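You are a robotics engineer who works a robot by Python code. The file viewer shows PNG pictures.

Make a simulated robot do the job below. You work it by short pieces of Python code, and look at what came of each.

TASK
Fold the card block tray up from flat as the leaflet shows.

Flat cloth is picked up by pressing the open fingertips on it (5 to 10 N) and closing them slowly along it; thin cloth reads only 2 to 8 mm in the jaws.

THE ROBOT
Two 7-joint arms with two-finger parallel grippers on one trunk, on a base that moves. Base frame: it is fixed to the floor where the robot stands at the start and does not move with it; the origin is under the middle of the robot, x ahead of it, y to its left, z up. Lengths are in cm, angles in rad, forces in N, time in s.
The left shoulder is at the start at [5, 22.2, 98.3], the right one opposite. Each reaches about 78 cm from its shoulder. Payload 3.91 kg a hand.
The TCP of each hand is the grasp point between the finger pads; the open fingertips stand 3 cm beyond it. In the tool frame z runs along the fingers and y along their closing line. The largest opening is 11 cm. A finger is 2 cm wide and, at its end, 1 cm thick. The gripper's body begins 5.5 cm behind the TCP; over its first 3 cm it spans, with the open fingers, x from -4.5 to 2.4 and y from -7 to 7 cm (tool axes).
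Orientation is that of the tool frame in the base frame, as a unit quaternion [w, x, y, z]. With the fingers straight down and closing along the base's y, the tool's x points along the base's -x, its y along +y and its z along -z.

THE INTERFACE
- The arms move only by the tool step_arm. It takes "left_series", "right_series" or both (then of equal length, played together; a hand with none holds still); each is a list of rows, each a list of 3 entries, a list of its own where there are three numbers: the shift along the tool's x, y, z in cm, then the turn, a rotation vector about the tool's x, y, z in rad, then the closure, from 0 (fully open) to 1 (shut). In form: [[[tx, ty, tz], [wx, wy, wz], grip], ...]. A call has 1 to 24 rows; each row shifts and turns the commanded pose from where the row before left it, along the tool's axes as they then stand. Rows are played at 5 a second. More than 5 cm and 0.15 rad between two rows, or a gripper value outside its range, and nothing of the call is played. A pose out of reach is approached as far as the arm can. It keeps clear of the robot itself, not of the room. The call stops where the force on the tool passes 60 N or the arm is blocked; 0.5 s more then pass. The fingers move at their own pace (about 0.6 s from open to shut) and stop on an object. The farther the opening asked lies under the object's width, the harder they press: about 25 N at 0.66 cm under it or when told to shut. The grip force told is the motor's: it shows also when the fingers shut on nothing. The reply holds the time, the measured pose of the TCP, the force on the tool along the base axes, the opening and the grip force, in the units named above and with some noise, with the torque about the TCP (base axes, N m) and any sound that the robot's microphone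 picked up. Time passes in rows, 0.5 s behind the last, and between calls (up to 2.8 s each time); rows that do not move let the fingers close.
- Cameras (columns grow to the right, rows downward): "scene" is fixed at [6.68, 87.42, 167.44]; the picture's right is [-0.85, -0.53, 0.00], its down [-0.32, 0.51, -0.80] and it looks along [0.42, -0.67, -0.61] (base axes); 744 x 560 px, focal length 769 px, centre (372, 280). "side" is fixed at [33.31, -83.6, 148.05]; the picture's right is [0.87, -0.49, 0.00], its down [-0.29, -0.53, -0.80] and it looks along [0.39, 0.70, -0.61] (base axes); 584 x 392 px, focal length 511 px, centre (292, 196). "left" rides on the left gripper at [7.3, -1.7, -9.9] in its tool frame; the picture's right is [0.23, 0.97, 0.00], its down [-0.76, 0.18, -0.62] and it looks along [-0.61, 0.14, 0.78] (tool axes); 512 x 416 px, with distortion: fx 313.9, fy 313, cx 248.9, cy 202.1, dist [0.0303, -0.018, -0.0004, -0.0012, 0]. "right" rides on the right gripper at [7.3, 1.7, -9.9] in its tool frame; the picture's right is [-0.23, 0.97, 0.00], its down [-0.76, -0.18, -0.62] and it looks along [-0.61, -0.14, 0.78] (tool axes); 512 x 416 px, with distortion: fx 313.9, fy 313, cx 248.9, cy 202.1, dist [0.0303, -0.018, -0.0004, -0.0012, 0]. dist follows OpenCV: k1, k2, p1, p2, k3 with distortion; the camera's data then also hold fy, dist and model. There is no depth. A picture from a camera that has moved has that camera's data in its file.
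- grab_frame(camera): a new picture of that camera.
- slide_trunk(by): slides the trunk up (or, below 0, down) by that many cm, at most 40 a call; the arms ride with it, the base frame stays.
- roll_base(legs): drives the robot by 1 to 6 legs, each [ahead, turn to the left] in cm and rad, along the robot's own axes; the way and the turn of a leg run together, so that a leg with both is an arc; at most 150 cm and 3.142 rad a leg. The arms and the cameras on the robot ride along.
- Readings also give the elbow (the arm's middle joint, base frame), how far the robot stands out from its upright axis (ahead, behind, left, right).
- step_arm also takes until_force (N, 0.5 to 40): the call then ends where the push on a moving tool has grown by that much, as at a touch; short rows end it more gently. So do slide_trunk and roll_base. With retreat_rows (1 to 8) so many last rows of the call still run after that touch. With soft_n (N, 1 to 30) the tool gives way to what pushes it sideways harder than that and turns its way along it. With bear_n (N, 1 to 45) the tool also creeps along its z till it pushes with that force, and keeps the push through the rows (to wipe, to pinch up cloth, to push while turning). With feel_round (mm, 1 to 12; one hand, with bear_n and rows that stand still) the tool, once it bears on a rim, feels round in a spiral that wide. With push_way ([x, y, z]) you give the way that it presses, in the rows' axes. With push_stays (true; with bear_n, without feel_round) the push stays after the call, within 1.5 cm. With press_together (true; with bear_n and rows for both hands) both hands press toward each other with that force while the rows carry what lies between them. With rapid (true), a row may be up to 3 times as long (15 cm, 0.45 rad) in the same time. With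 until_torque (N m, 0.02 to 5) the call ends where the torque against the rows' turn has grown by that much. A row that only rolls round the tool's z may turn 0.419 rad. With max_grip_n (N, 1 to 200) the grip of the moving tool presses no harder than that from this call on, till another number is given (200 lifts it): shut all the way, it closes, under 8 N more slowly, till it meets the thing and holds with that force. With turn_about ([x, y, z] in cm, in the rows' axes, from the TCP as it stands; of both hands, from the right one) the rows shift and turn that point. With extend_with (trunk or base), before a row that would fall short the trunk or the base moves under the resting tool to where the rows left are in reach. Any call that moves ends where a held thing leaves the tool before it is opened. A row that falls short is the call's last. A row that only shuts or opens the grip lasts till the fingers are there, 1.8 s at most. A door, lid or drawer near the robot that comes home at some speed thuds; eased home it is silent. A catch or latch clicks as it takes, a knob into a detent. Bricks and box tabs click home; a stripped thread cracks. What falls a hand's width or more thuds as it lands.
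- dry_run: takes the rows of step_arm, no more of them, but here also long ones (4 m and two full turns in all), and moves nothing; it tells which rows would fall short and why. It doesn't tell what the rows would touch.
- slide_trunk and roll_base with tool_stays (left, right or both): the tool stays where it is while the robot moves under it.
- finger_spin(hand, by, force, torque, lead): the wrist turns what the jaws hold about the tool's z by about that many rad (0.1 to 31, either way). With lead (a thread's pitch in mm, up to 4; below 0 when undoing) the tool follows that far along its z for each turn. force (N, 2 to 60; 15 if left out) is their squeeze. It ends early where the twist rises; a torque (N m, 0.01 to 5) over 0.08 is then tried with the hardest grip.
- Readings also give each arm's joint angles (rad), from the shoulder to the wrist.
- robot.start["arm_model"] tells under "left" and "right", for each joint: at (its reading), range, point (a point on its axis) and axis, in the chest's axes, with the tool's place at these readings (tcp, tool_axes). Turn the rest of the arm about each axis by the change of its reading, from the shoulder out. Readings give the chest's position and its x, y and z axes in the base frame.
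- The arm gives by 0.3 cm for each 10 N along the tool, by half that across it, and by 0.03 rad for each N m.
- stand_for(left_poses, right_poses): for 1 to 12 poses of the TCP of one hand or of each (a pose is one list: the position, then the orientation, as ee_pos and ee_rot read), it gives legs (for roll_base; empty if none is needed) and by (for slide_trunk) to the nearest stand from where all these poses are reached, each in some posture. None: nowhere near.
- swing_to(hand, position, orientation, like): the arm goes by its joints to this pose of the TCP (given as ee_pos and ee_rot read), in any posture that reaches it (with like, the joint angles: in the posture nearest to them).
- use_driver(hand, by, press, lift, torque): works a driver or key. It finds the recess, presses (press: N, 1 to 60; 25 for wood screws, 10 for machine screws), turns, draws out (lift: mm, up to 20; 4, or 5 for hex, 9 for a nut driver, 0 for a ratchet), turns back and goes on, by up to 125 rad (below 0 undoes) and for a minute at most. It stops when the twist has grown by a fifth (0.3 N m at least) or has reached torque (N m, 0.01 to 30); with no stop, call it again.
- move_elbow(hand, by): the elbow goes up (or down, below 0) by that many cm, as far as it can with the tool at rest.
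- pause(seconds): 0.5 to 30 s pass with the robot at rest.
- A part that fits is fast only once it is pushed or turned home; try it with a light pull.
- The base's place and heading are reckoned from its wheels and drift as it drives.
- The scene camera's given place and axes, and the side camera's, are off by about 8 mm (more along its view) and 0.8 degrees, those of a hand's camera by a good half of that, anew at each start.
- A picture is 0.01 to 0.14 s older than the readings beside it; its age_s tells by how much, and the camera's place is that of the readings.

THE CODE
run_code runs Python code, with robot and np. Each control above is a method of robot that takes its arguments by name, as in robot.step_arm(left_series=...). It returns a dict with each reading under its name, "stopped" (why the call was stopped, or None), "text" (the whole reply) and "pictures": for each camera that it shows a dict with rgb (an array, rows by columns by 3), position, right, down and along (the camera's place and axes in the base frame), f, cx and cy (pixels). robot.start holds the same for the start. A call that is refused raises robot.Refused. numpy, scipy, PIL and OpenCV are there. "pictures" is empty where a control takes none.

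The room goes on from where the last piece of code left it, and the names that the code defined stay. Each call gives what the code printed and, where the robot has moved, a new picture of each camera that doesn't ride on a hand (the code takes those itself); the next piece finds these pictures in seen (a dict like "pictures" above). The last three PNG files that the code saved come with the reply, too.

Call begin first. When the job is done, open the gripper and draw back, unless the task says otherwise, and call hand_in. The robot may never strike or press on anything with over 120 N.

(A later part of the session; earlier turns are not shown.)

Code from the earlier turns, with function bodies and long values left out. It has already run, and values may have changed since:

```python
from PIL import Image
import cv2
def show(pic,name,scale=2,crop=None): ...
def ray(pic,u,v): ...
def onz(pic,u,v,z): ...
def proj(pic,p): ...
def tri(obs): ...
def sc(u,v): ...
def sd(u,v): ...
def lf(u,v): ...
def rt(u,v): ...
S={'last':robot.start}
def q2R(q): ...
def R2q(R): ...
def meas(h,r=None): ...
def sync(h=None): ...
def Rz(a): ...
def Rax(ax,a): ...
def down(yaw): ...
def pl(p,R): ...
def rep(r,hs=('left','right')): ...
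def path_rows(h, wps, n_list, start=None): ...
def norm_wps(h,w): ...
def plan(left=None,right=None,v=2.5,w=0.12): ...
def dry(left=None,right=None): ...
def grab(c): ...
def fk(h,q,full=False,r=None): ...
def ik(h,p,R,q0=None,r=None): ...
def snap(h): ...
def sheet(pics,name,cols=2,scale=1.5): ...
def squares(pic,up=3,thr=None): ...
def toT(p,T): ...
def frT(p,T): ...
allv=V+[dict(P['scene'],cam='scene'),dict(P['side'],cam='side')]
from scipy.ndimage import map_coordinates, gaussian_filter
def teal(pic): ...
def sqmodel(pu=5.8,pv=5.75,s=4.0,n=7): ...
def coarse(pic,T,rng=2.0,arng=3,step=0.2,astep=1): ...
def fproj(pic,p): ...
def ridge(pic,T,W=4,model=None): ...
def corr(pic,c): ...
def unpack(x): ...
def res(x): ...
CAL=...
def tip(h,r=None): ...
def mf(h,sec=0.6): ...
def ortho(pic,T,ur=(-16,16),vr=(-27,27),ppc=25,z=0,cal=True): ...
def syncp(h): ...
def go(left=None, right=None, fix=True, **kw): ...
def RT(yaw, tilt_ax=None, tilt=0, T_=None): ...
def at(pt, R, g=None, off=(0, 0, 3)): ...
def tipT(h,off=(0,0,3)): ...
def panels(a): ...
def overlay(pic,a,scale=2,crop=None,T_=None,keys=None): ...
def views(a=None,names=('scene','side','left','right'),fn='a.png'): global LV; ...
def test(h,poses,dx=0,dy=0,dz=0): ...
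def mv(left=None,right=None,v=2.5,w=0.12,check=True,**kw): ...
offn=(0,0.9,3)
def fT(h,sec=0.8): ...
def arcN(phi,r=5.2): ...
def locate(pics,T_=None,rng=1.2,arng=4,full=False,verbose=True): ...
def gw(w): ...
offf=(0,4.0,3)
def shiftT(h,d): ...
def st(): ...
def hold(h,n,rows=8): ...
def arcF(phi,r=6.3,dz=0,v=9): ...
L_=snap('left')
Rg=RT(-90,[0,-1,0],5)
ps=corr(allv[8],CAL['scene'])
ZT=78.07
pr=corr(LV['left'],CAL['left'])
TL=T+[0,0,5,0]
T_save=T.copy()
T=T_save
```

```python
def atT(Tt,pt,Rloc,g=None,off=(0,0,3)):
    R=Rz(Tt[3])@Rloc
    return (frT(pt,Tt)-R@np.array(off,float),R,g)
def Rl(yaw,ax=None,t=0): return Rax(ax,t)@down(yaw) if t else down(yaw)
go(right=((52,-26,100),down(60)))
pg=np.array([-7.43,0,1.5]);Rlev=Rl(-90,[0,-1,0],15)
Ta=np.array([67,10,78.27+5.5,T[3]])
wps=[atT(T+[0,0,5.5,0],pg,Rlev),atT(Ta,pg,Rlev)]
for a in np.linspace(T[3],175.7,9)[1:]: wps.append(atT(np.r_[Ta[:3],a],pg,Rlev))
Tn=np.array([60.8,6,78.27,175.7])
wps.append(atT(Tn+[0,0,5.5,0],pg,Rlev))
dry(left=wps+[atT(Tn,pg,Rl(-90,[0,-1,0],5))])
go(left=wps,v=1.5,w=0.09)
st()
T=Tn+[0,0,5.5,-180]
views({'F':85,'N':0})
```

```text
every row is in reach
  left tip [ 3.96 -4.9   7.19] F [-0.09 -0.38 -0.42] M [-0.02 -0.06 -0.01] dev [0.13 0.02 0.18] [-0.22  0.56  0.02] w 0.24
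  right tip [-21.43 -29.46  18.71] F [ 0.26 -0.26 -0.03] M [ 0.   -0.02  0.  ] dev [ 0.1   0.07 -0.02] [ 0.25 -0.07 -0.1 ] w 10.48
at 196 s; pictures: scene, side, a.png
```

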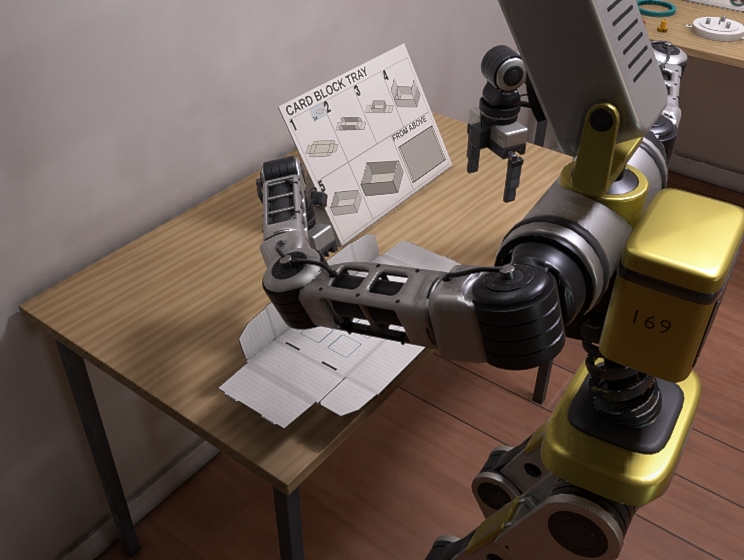

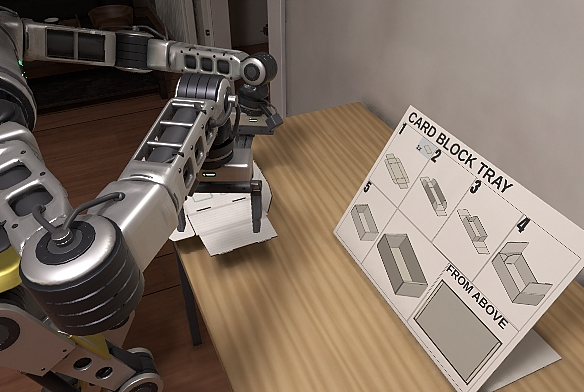

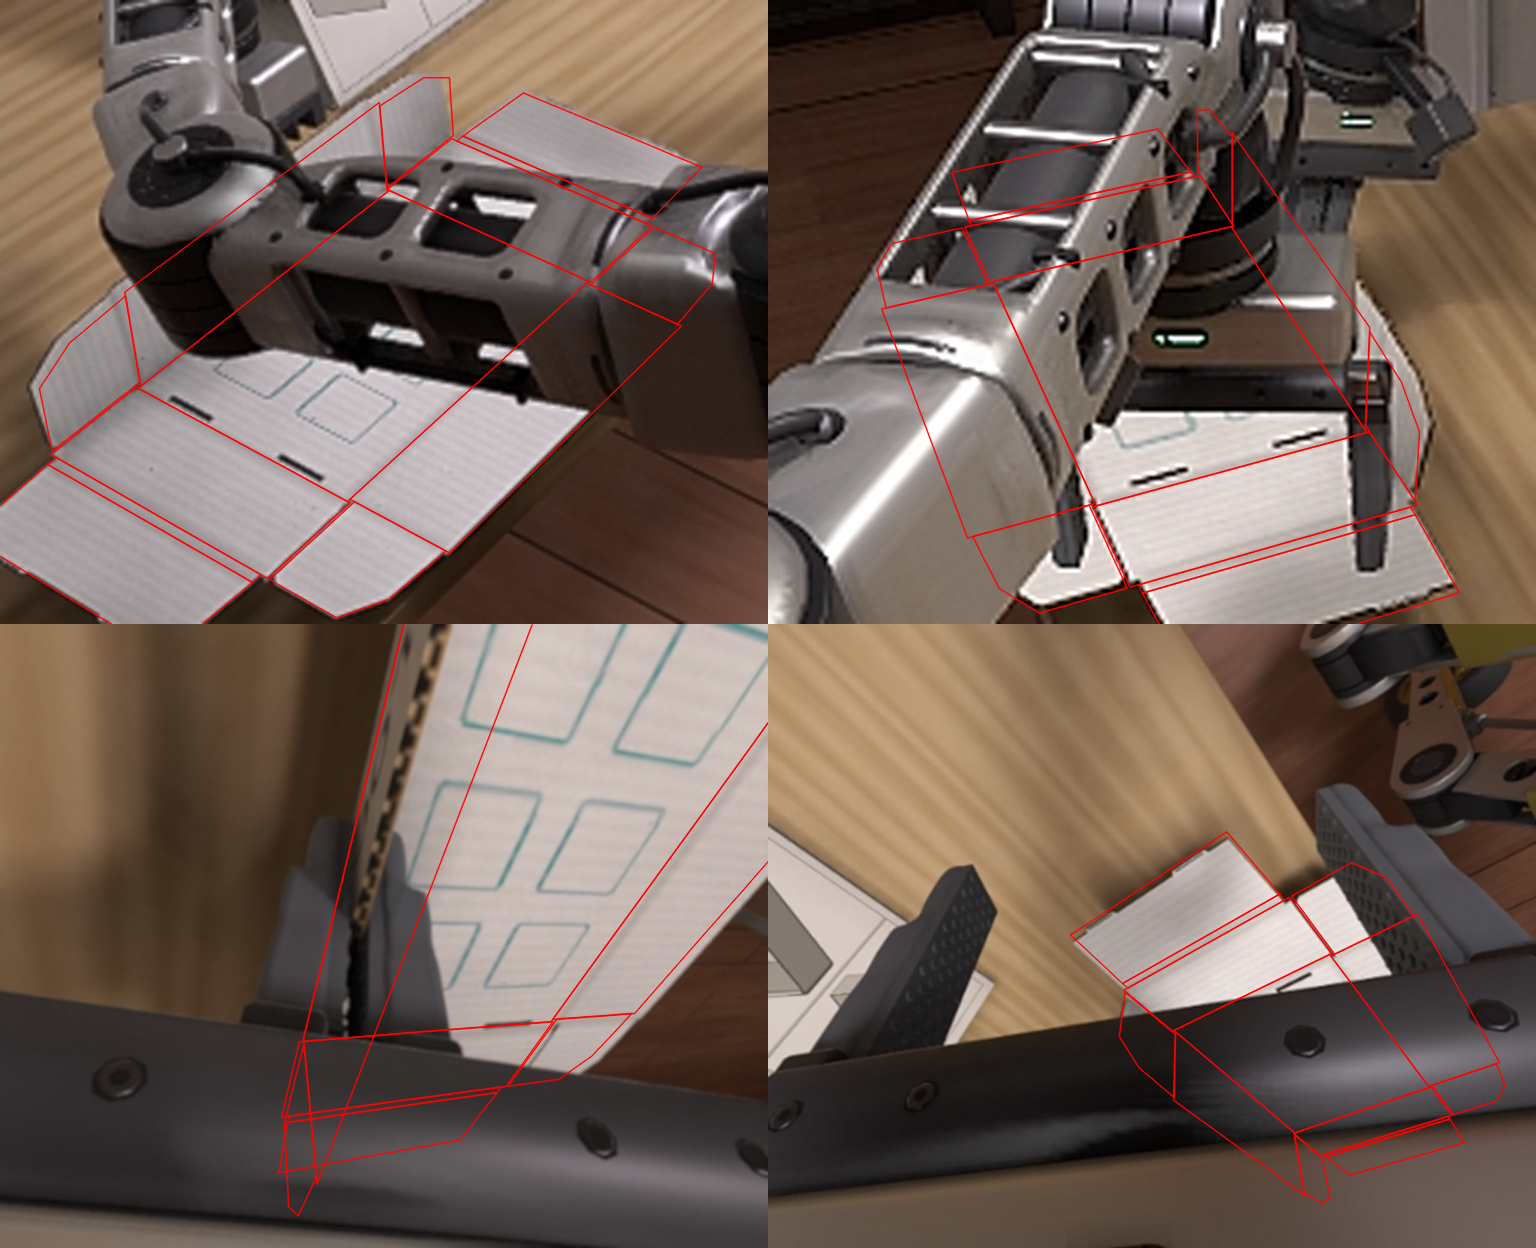

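```python
go(left=atT(Tn+[0,0,1,0],pg,Rl(-90,[0,-1,0],11)),v=1.2)
r=mv(left=atT(Tn+[0,0,0.05,0],pg,Rl(-90,[0,-1,0],6)),v=0.3,w=0.03,until_force=3)
mv(left=(None,None,gw(4)),hold=3,quiet=True)
T=Tn+[0,0,0,-180]
go(left=shiftT('left',[0.6,0,8]))
go(left=at((0,12,10),RT(-90),1.0))
Rh=RT(180)
go(right=[at((-2,-8,12),RT(130)),at((0,-3.5,8),Rh)])
T=locate([snap('left'),snap('right')])
views({'F':84})
```

```text
t 199.1 stop=None
  l p[68.64  5.27 82.83] F[-1.7  0.5  0.4] M[0.07 0.01 0.02] w0.24 gf16.7
  >> left joints allow a turn about the tool's z of: [5.411, -0.524]
T [60.95  5.94 78.27 -3.77] n [58, 160] rms 0.49
at 214 s; pictures: scene, side, a.png
```

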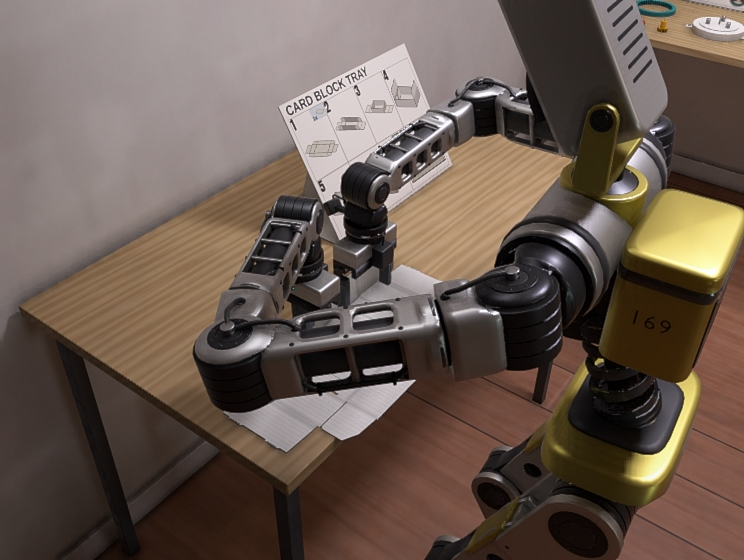

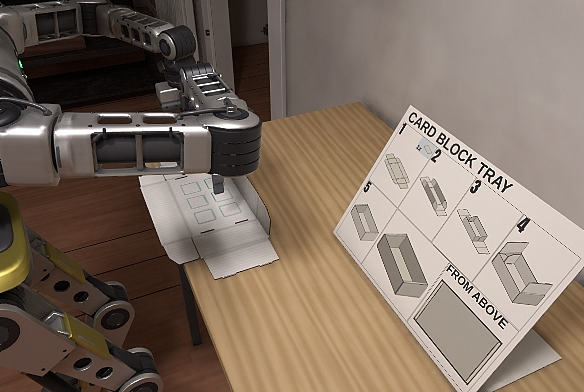

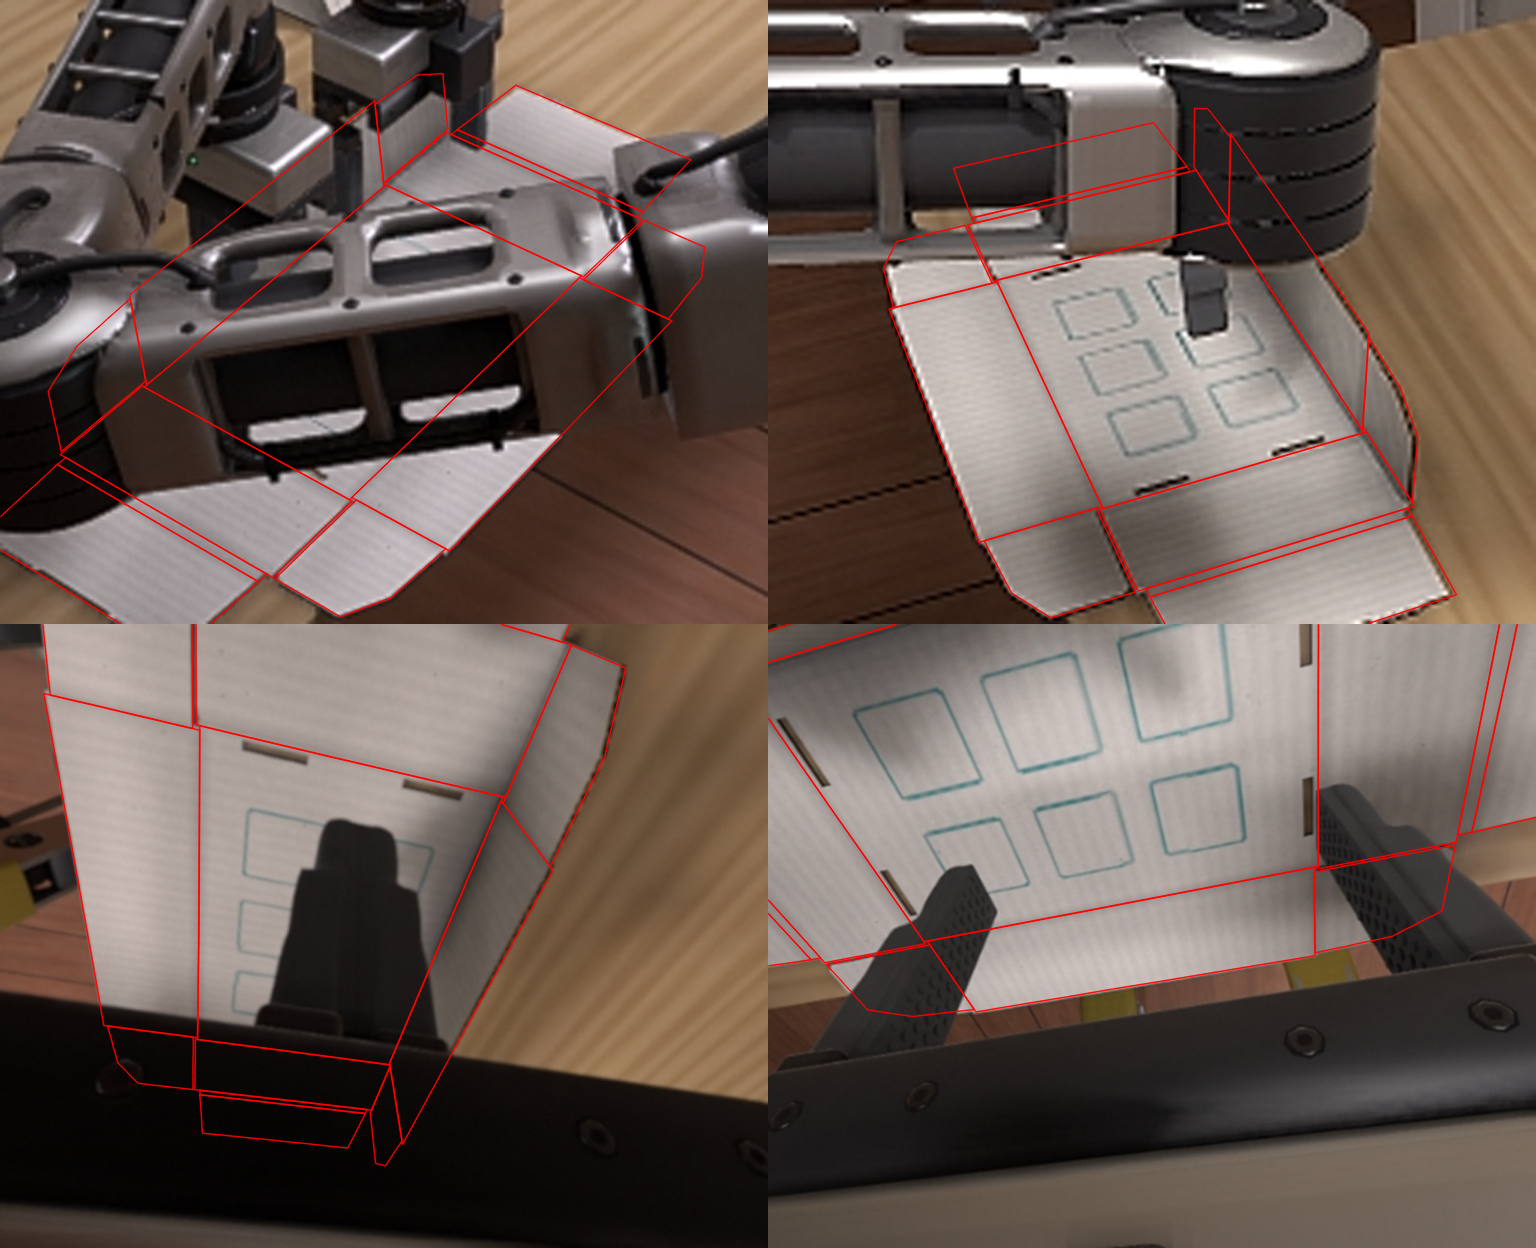

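```python
Rh=RT(180);Rn=RT(-90,[0,-1,0],26)
dry(left=[at((-14.2,9,2),Rn,off=offn),at((-14.2,9,-2),Rn,off=offn),at(arcN(128),Rn,off=offn)])
go(right=at((0,-3.5,0.3),Rh));hold('right',20)
go(left=[at((-12,9,6),RT(-90,[0,-1,0],15),off=offn),at((-14.2,9,2),Rn,off=offn)])
go(left=at((-14.2,9,-2),Rn,off=offn),v=1)
go(left=at((-13.0,9,-2),Rn,off=offn),v=0.5)
st()
for ws in [[(-12.7,9,-1),arcN(0)],[arcN(15),arcN(30),arcN(45)],[arcN(60),arcN(75),arcN(90)],[arcN(105),arcN(117),arcN(127)]]:
    r=mv(left=[at(p,Rn,off=offn) for p in ws],v=0.4,quiet=True)
    f=fT('left');print(tipT('left',offn),f,S['last']['right_mean force'])
    if r['stopped'] or np.linalg.norm(f)>12: break
views({'F':84,'N':124},fn='b.png')
mv(left=[at(arcN(p),Rn,off=offn) for p in(110,95,80,65)],v=0.6,quiet=True)
st()
views({'F':84,'N':88})
```

```text
every row is in reach
t 217.2 stop=None
  r p[60.69  2.46 81.2 ] F[-2.6 -4.7 17.6] M[-0.01  0.08 -0.05] w10.39 gf0.1
  >> left_mean force: [-0.05, -0.07, -0.02]
  >> right_mean force: [-2.54, -3.87, 16.79]
  >> right_still pressing with: 20
  >> right joints allow a turn about the tool's z of: [5.411, -1.396]
Traceback (most recent call last):
  File "code32", line 5, in <module>
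    go(left=[at((-12,9,6),RT(-90,[0,-1,0],15),off=offn),at((-14.2,9,2),Rn,off=offn)])
    ~~^^^^^^^^^^^^^^^^^^^^^^^^^^^^^^^^^^^^^^^^^^^^^^^^^^^^^^^^^^^^^^^^^^^^^^^^^^^^^^^
  File "code14", line 9, in go
    with contextlib.redirect_stdout(b): r=mv(left=left,right=right,**kw)
                                          ~~^^^^^^^^^^^^^^^^^^^^^^^^^^^^
  File "code16", line 8, in mv
    if 'every row is in reach' not in t: raise RuntimeError(t)
                                         ^^^^^^^^^^^^^^^^^^^^^
RuntimeError: left hand would fall short: row 2 (row 2: joint 4 at its end (1 is at the shoulder); short by 2.8 cm and 0.105 rad; the last pose is in reach with the trunk moved by 5.0 cm; with extend_with the robot looks for a place from which the rows are in reach)
at 217 s; pictures: scene, side
```

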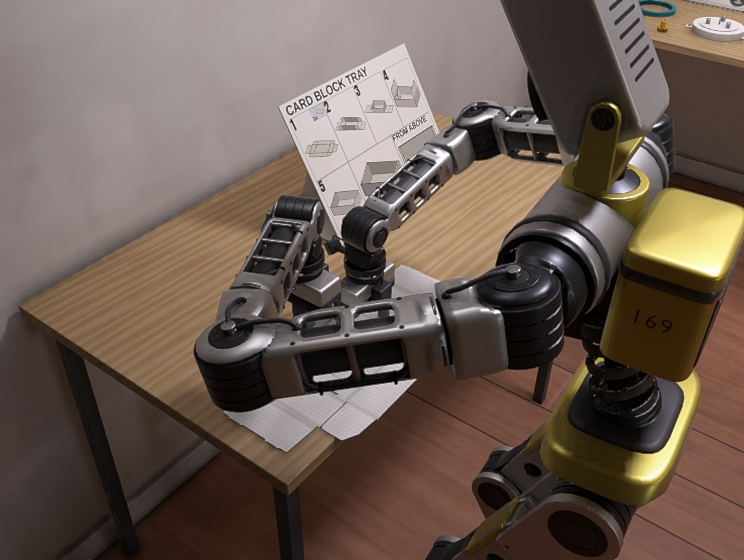

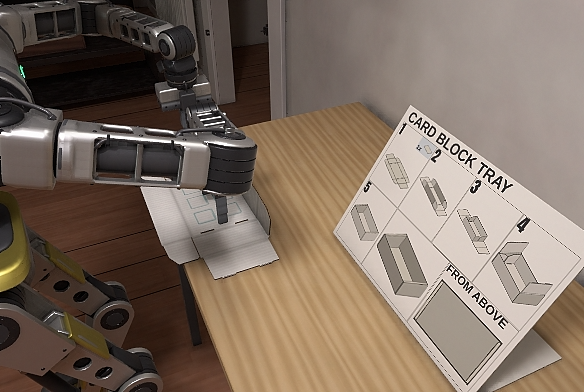

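```python
go(left=[at((-4,9,3),RT(-90,[0,-1,0],20),off=offn),at((-14.2,9,1.8),Rn,off=offn)])
go(left=at((-14.2,9,-2),Rn,off=offn),v=1)
go(left=at((-13.0,9,-2),Rn,off=offn),v=0.5)
st()
for ws in [[(-12.7,9,-1),arcN(0)],[arcN(15),arcN(30),arcN(45)],[arcN(60),arcN(75),arcN(90)],[arcN(105),arcN(117),arcN(127)]]:
    r=mv(left=[at(p,Rn,off=offn) for p in ws],v=0.4,quiet=True)
    f=fT('left');print(tipT('left',offn),f,S['last']['right_mean force'])
    if r['stopped'] or np.linalg.norm(f)>12: raise SystemExit
views({'F':84,'N':124},fn='b.png')
mv(left=[at(arcN(p),Rn,off=offn) for p in(110,95,80,65)],v=0.6,quiet=True)
st()
views({'F':84,'N':88})
```

```text
left tip [-13.78   9.02  -2.42] F [-0.11  0.06  0.  ] M [0.02 0.01 0.  ] dev [0.02 0.03 0.05] [ 0.04  0.33 -0.05] w 0.0
  right tip [-0.04 -3.47 -0.07] F [-2.45 -4.31 19.88] M [-0.04  0.06 -0.01] dev [-0.    0.02  0.  ] [ 0.   -0.11  0.  ] w 10.39
  !! dev left [-0.31  0.04  0.11] 0.01
[-12.73   9.02  -0.01] [-2.38  0.21 -2.69] [-1.14, -0.59, 18.45]
[-10.94   8.89   3.72] [-3.4   1.92 -2.89] [-0.72, -0.35, 19.25]
[-7.26  8.89  5.22] [-4.11  0.45  2.  ] [0.87, -1.27, 20.62]
  !! dev left [-0.2  -0.09  0.35] 0.007
[-4.26  8.88  4.4 ] [-3.54 -0.41  2.5 ] [0.66, -0.93, 20.7]
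  left tip [-10.4    8.98   4.38] F [0.15 0.34 0.04] M [ 0.02 -0.01  0.01] dev [-0.18 -0.01  0.17] [-0.2   0.24 -0.1 ] w 0.0
  right tip [ 0.11 -3.43  0.01] F [ 0.45 -1.27 20.74] M [-0.15  0.06 -0.16] dev [0.12 0.06 0.08] [ 0.02 -0.57 -0.34] w 10.39
at 240 s; pictures: scene, side, b.png, a.png
```

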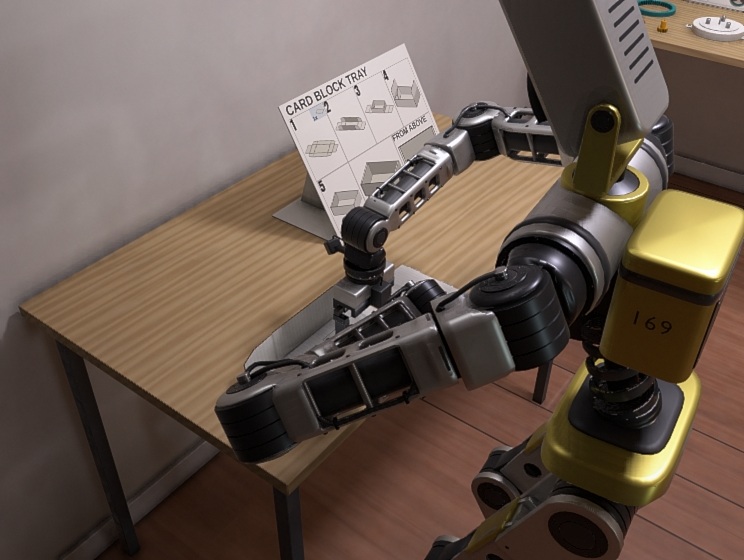

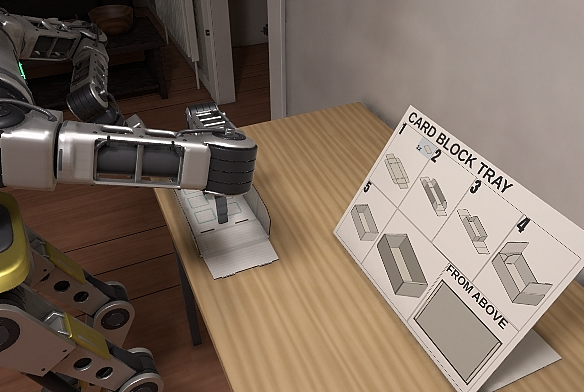

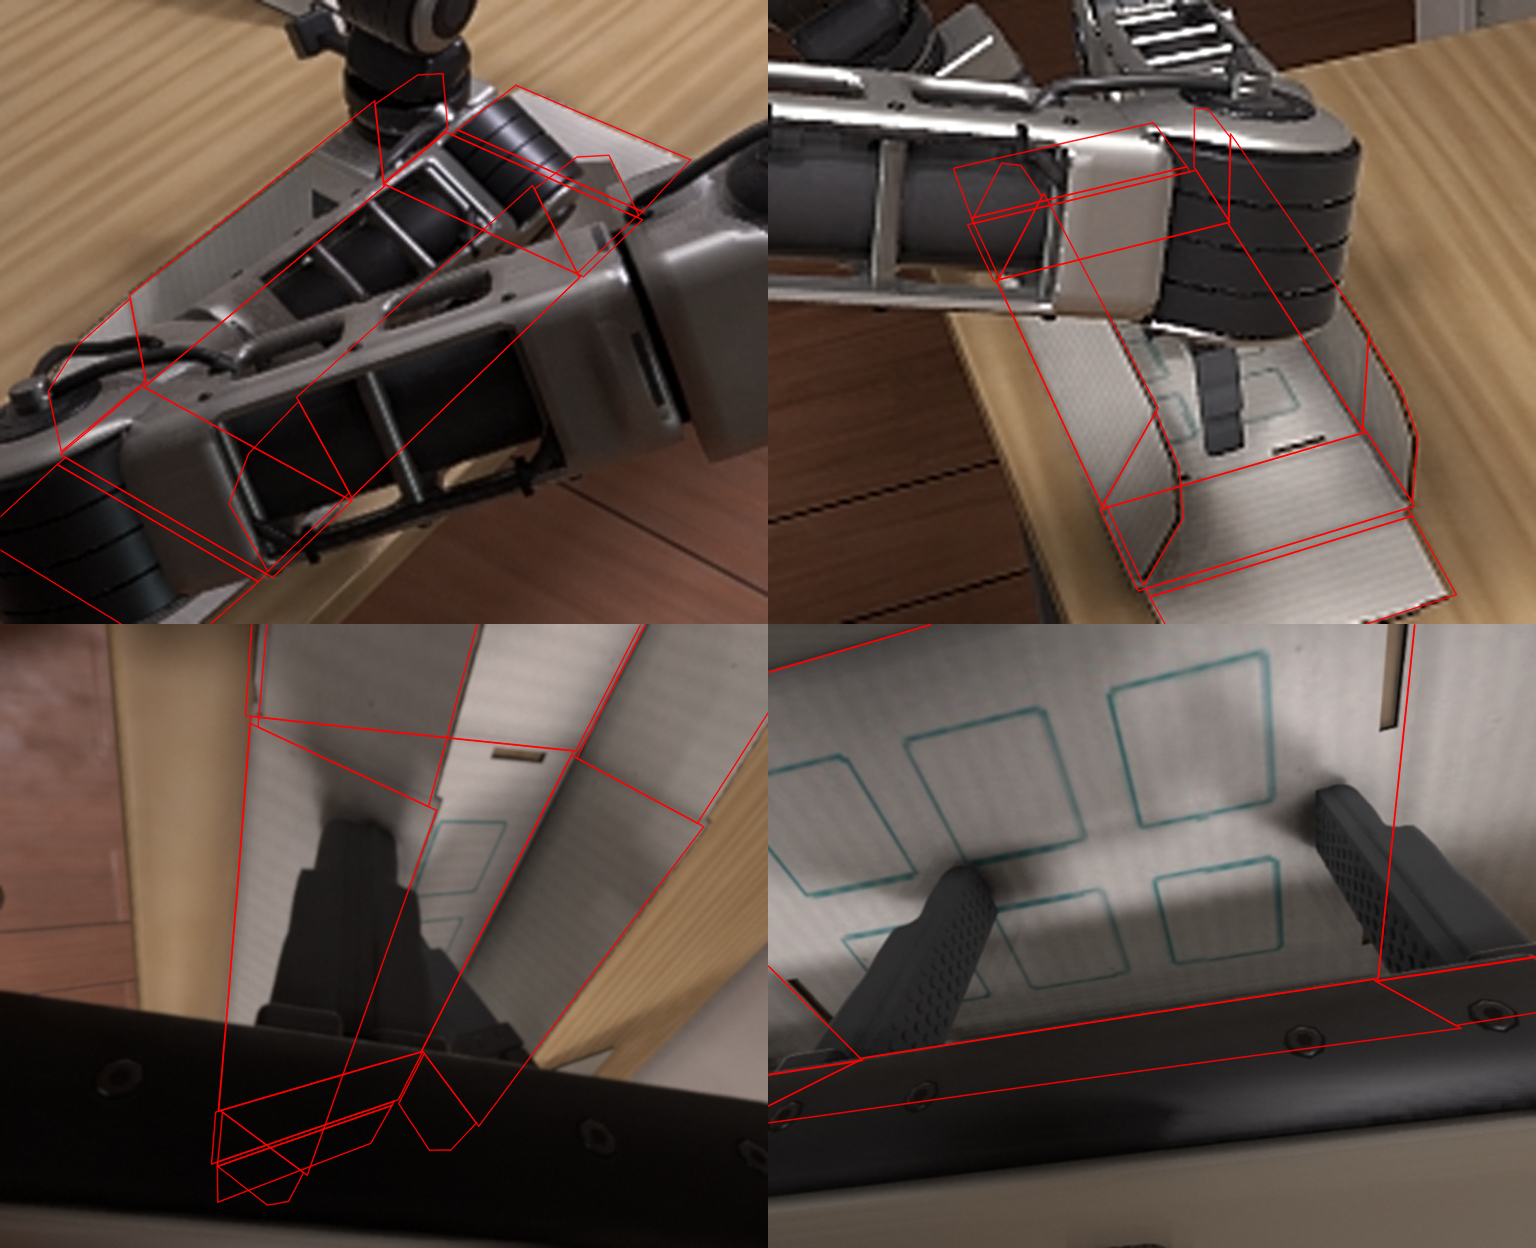

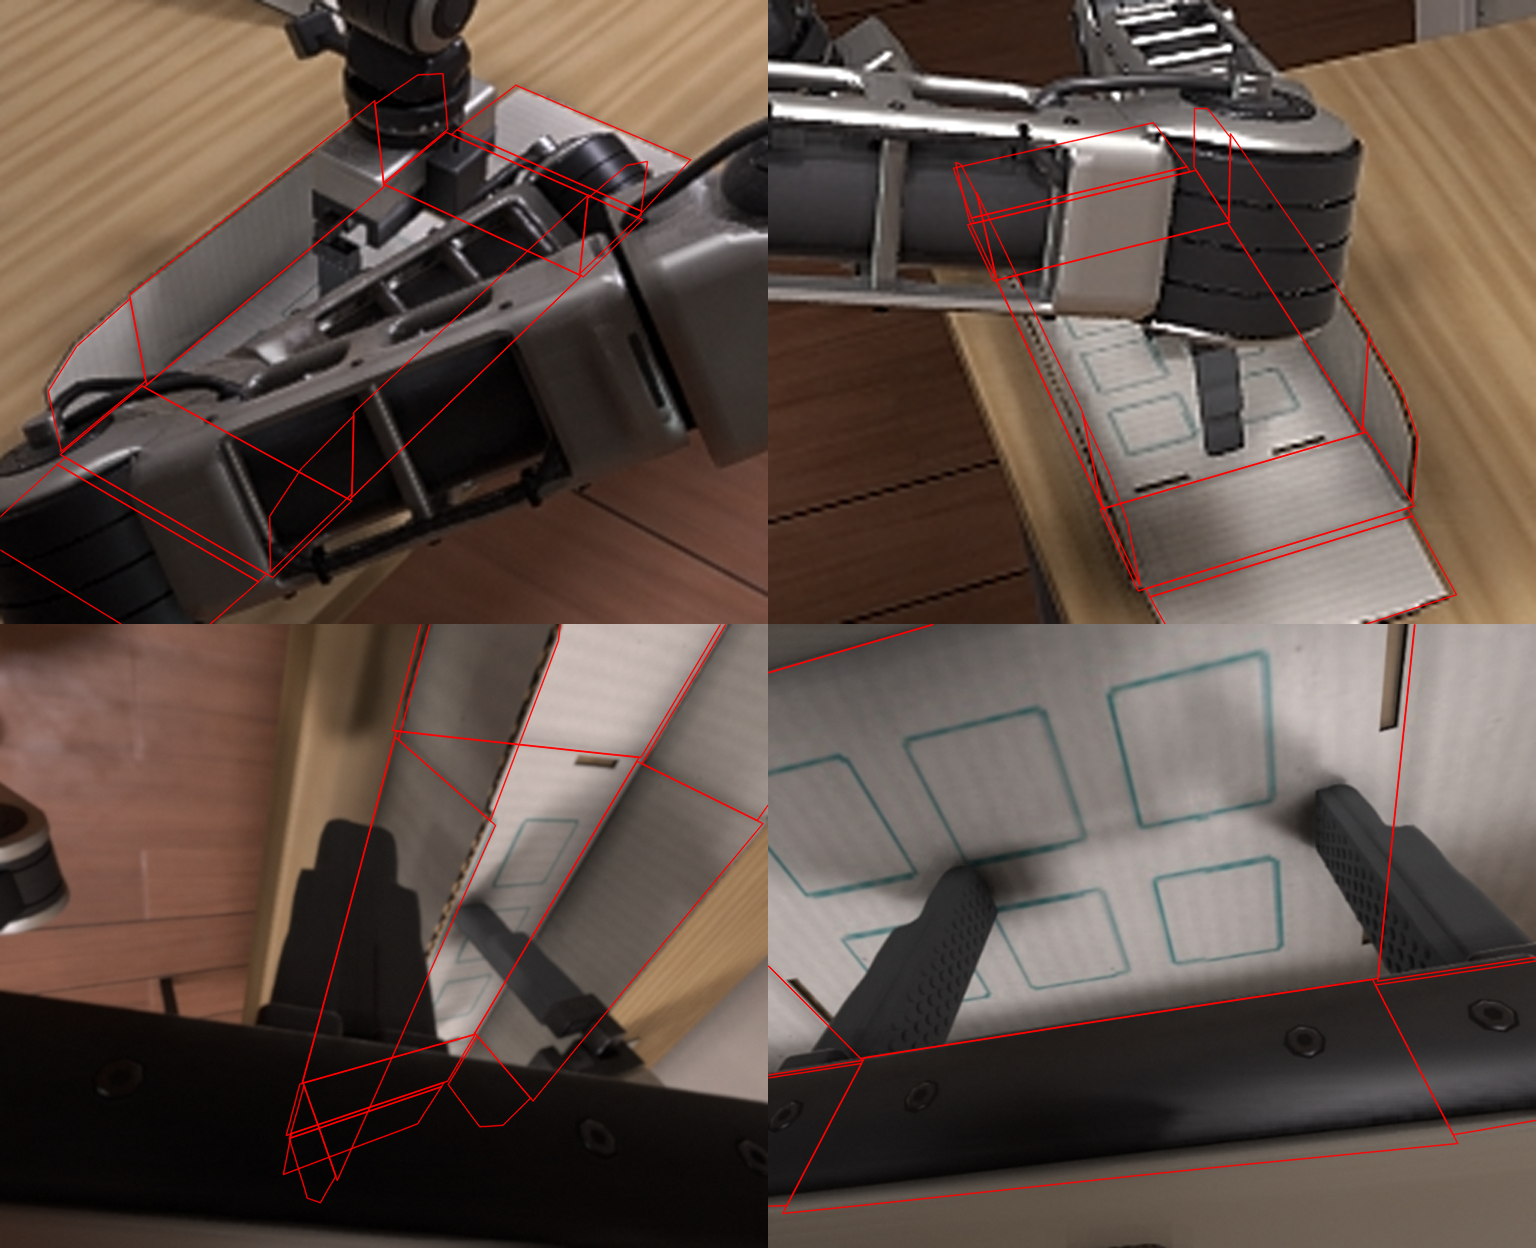

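```python
def edge_pts(k,a,n=40):
    q=panels(a)[k];nrm=np.cross(q[1]-q[0],q[2]-q[1]);nrm/=np.linalg.norm(nrm)
    # outward (underside) normal
    q0=panels({})[k];n0=np.cross(q0[1]-q0[0],q0[2]-q0[1]);nrm*=-np.sign(n0[2])
    if k in('F','N','Li','Ri','L','R'): seg=[(1,2)]
    else: seg=[(1,2),(2,3)]
    return np.concatenate([np.linspace(q[i],q[j],n) for i,j in seg])+nrm*0.12
def brown(pic):
    a=pic['rgb'].astype(np.float32);g=a[...,2]
    return (cv2.morphologyEx(g,cv2.MORPH_BLACKHAT,cv2.getStructuringElement(cv2.MORPH_ELLIPSE,(9,9) if 'dist' in pic else (5,5))))
def scan(k,a,pics,span=15,var=None):
    var=var or k;out=[]
    for p in pics:
        pc=corr(p,CAL[p['cam']]);d=gaussian_filter(brown(p),0.8);an=np.arange(a[var]-span,a[var]+span,.5);s=[]
        for x in an:
            uv=fproj(pc,frT(edge_pts(k,dict(a,**{var:x})),T));s.append(np.minimum(map_coordinates(d,[uv[:,1],uv[:,0]],order=1),40).mean())
        s=np.array(s);out.append((p['cam'],float(an[s.argmax()]),round(float(s.max()-np.median(s)),1)))
    print(k,out);return out
A={'F':84,'N':84}
scan('N',A,LV.values());scan('F',A,LV.values())
mv(left=[at(arcN(p),Rn,off=offn) for p in(80,100,115,127,134)],v=0.5,quiet=True);print(tipT('left',offn),fT('left'))
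mv(left=[at(arcN(p),Rn,off=offn) for p in(115,100,85,70)],v=0.6,quiet=True)
views({'F':84,'N':88});A['N']=88
scan('N',A,LV.values());scan('F',A,LV.values());
```

```text
N [('scene', 95.5, 1.7), ('side', 84.5, 7.0), ('left', 85.5, 5.0), ('right', 84.0, 0.1)]
F [('scene', 86.0, 7.4), ('side', 86.5, 2.7), ('left', 80.5, 1.0), ('right', 90.0, 0.9)]
[-3.7   9.01  3.84] [-2.62  0.17  4.19]
N [('scene', 90.0, 0.8), ('side', 94.0, 13.5), ('left', 93.0, 5.3), ('right', 101.5, 12.0)]
F [('scene', 86.0, 7.4), ('side', 86.5, 3.3), ('left', 84.5, 1.7), ('right', 90.0, 0.9)]
at 247 s; pictures: scene, side, a.png
```

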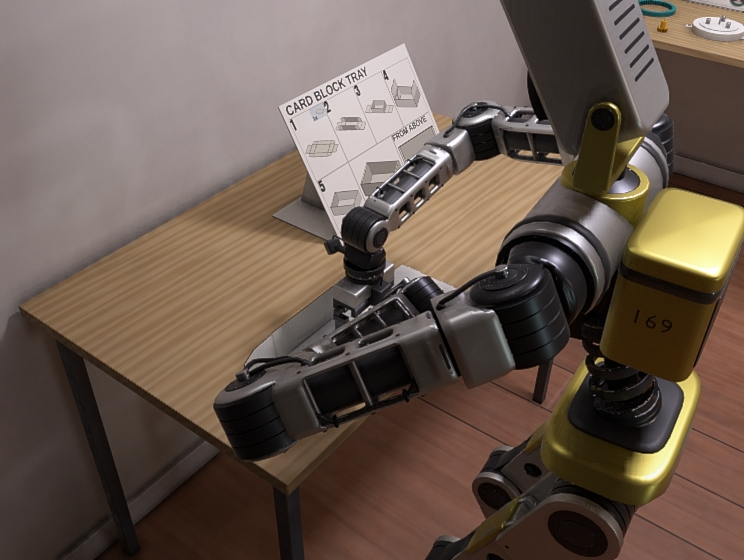

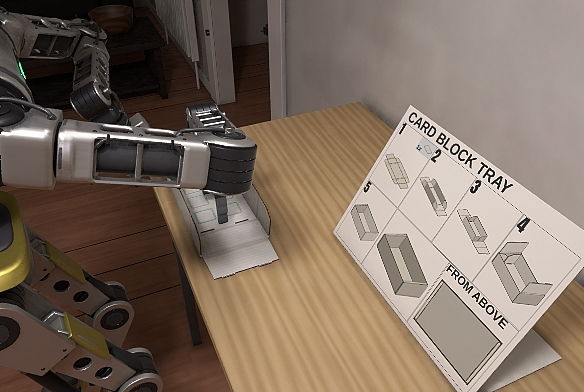

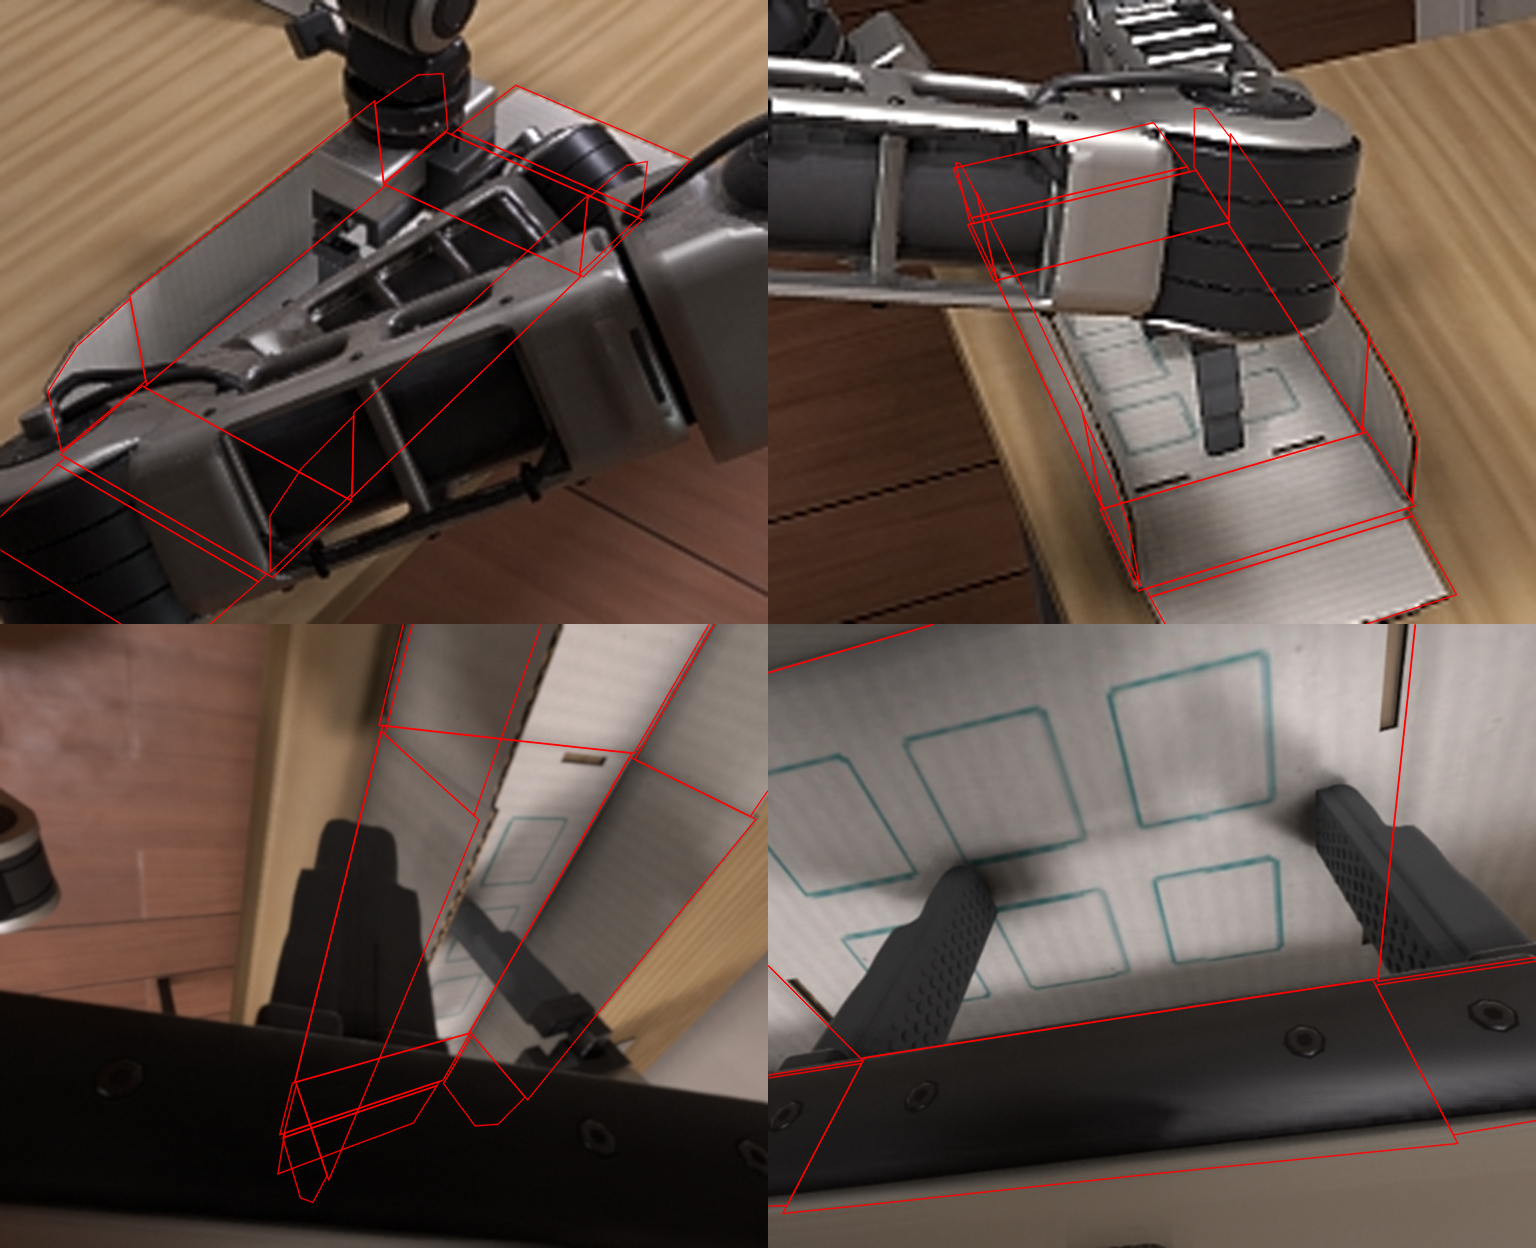

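```python
Rv=RT(-90);offm=(0,-0.9,3)
go(left=[at((-10,9.5,8),RT(-90,[0,-1,0],10),off=offn),at((-4.5,9.5,8),Rv,off=offm),at((-4.5,9.5,5),Rv,off=offm)])
views({'F':86,'N':93});A['N']=93;scan('N',A,LV.values())
def arcNi(phi,r=5.2): return (-7.2-r*np.cos(np.radians(phi)),9.5,r*np.sin(np.radians(phi)))
mv(left=[at(arcNi(p),Rv,off=offm) for p in(100,85,70,58)],v=0.5,quiet=True);print(tipT('left',offm),fT('left'))
mv(left=[at(arcNi(p),Rv,off=offm) for p in(75,90,105,120)],v=0.6,quiet=True)
views({'F':86,'N':90});A['N']=90;scan('N',A,LV.values());
```

```text
N [('scene', 95.5, 1.4), ('side', 94.0, 8.5), ('left', 94.5, 12.6), ('right', 101.0, 11.3)]
[-9.95  9.52  4.42] [1.48 1.45 0.5 ]
N [('scene', 97.5, 1.3), ('side', 80.0, 5.0), ('left', 100.0, 5.9), ('right', 101.0, 12.0)]
at 256 s; pictures: scene, side, a.png
```

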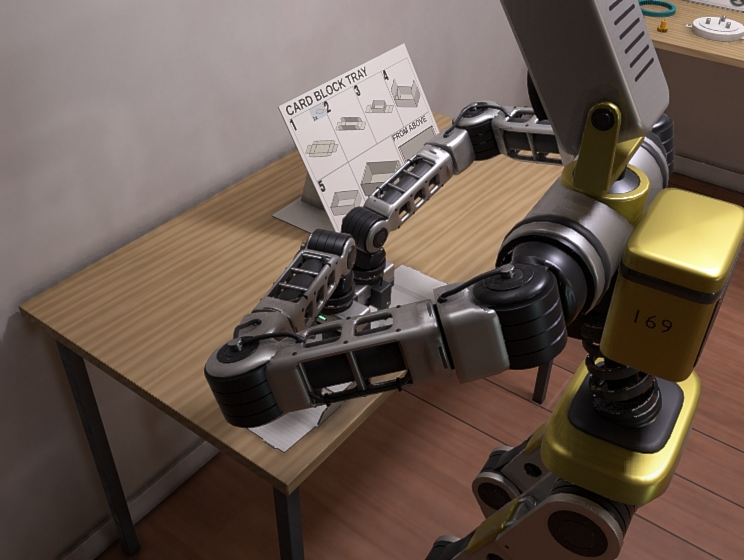

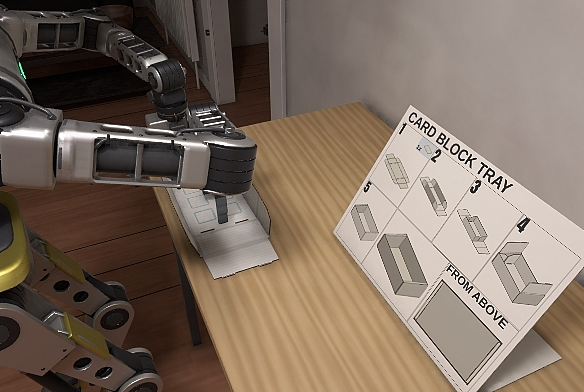

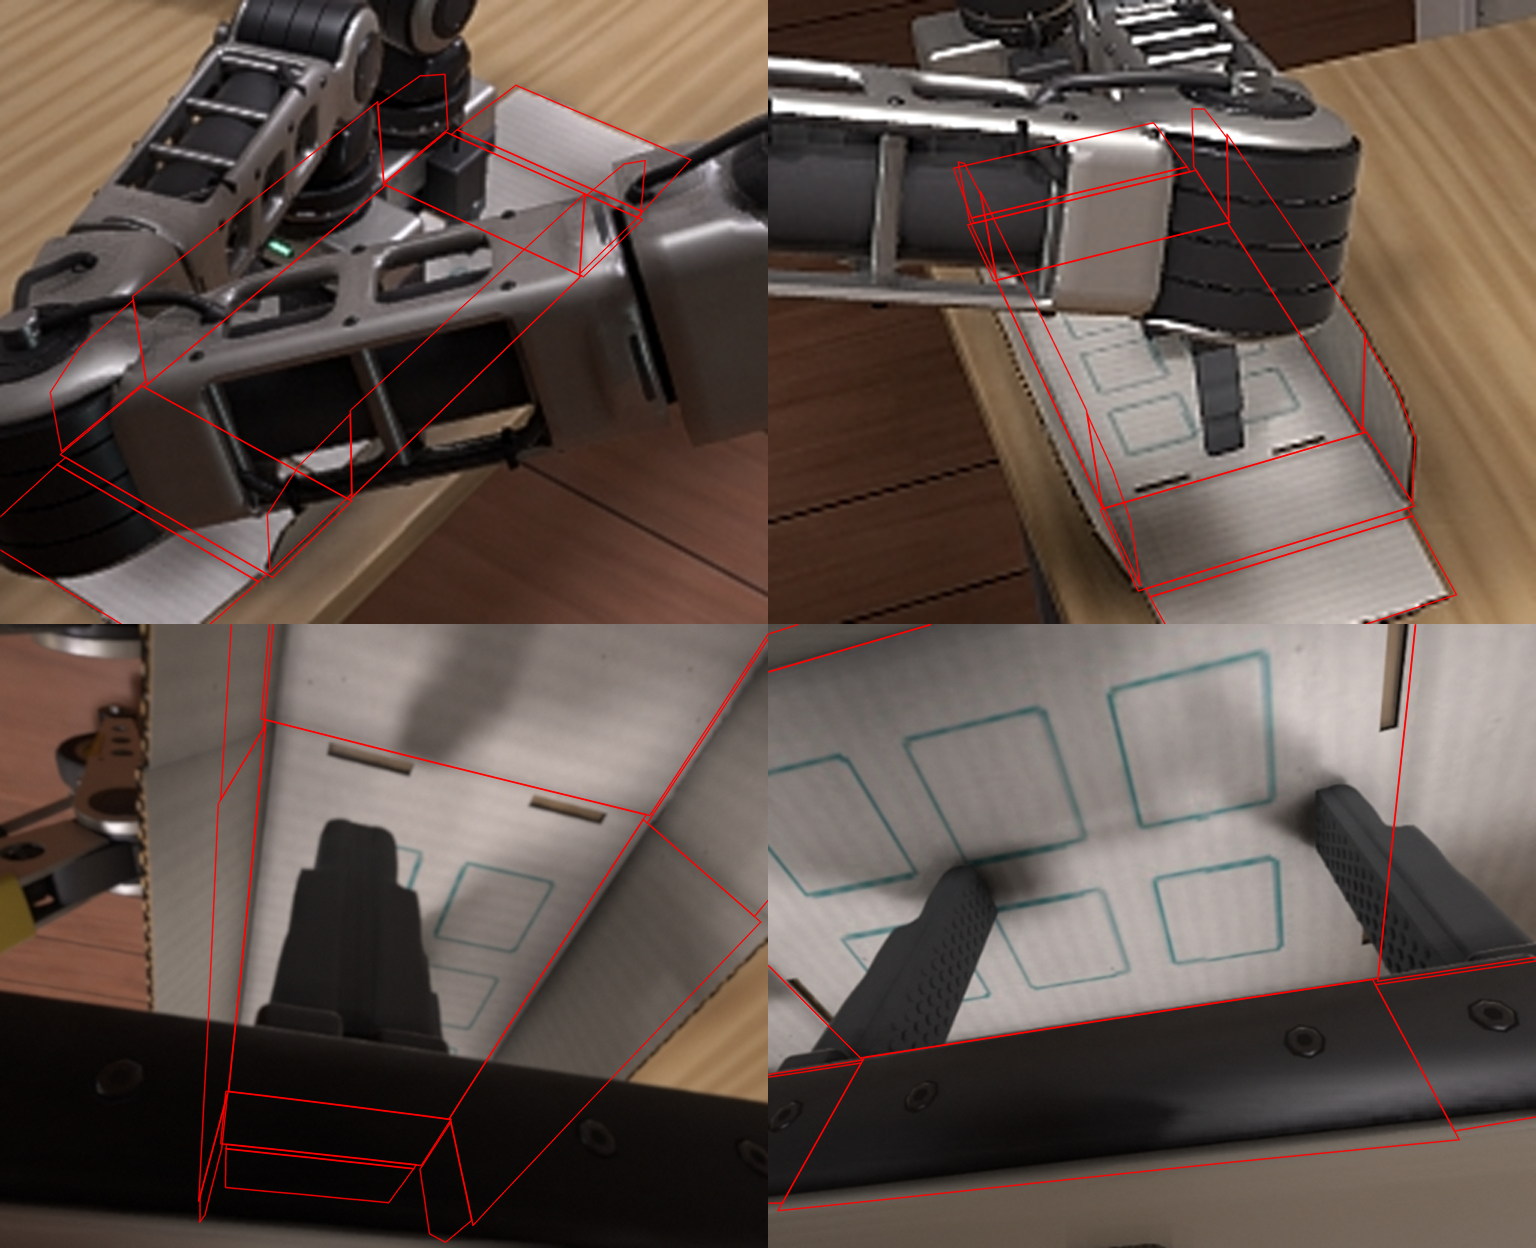

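```python
scan('N',dict(A,N=72),[LV['side'],LV['left']],span=8)
def angN():
    p=tipT('left',offn);return np.degrees(np.arctan2(p[2]+.1,-7.2-p[0]))
go(left=[at((-4.5,9.5,8),Rv,off=offm),at((-10.5,9,8),RT(-90,[0,-1,0],10),off=offn),at(arcN(50),Rn,off=offn)])
mv(left=[at(arcN(p),Rn,off=offn) for p in(65,80,100,115,121)],v=0.5,quiet=True);print(angN())
def creep(target,angf,arc,R,off,h='left'):
    for i in range(4):
        a=angf()
        if a>target-0.8: break
        d=np.array(arc(target))-np.array(arc(a))
        mv(**{h:shiftT(h,d*0.85)},v=0.3,quiet=True);print('  ang',angf())
creep(126.5,angN,arcN,Rn,offn)
mv(left=[at(arcN(p),Rn,off=offn) for p in(115,100,85,70)],v=0.6,quiet=True)
views({'F':86,'N':89});A['N']=89;scan('N',A,[LV['side'],LV['left']]);
```

```text
N [('side', 79.5, 3.8), ('left', 74.0, 7.0)]
  !! dev left [-0.25 -0.13  0.11] 0.007
117.96335709628696
  ang 126.24641860375846
N [('side', 88.5, 6.5), ('left', 89.0, 5.2)]
at 266 s; pictures: scene, side, a.png
```

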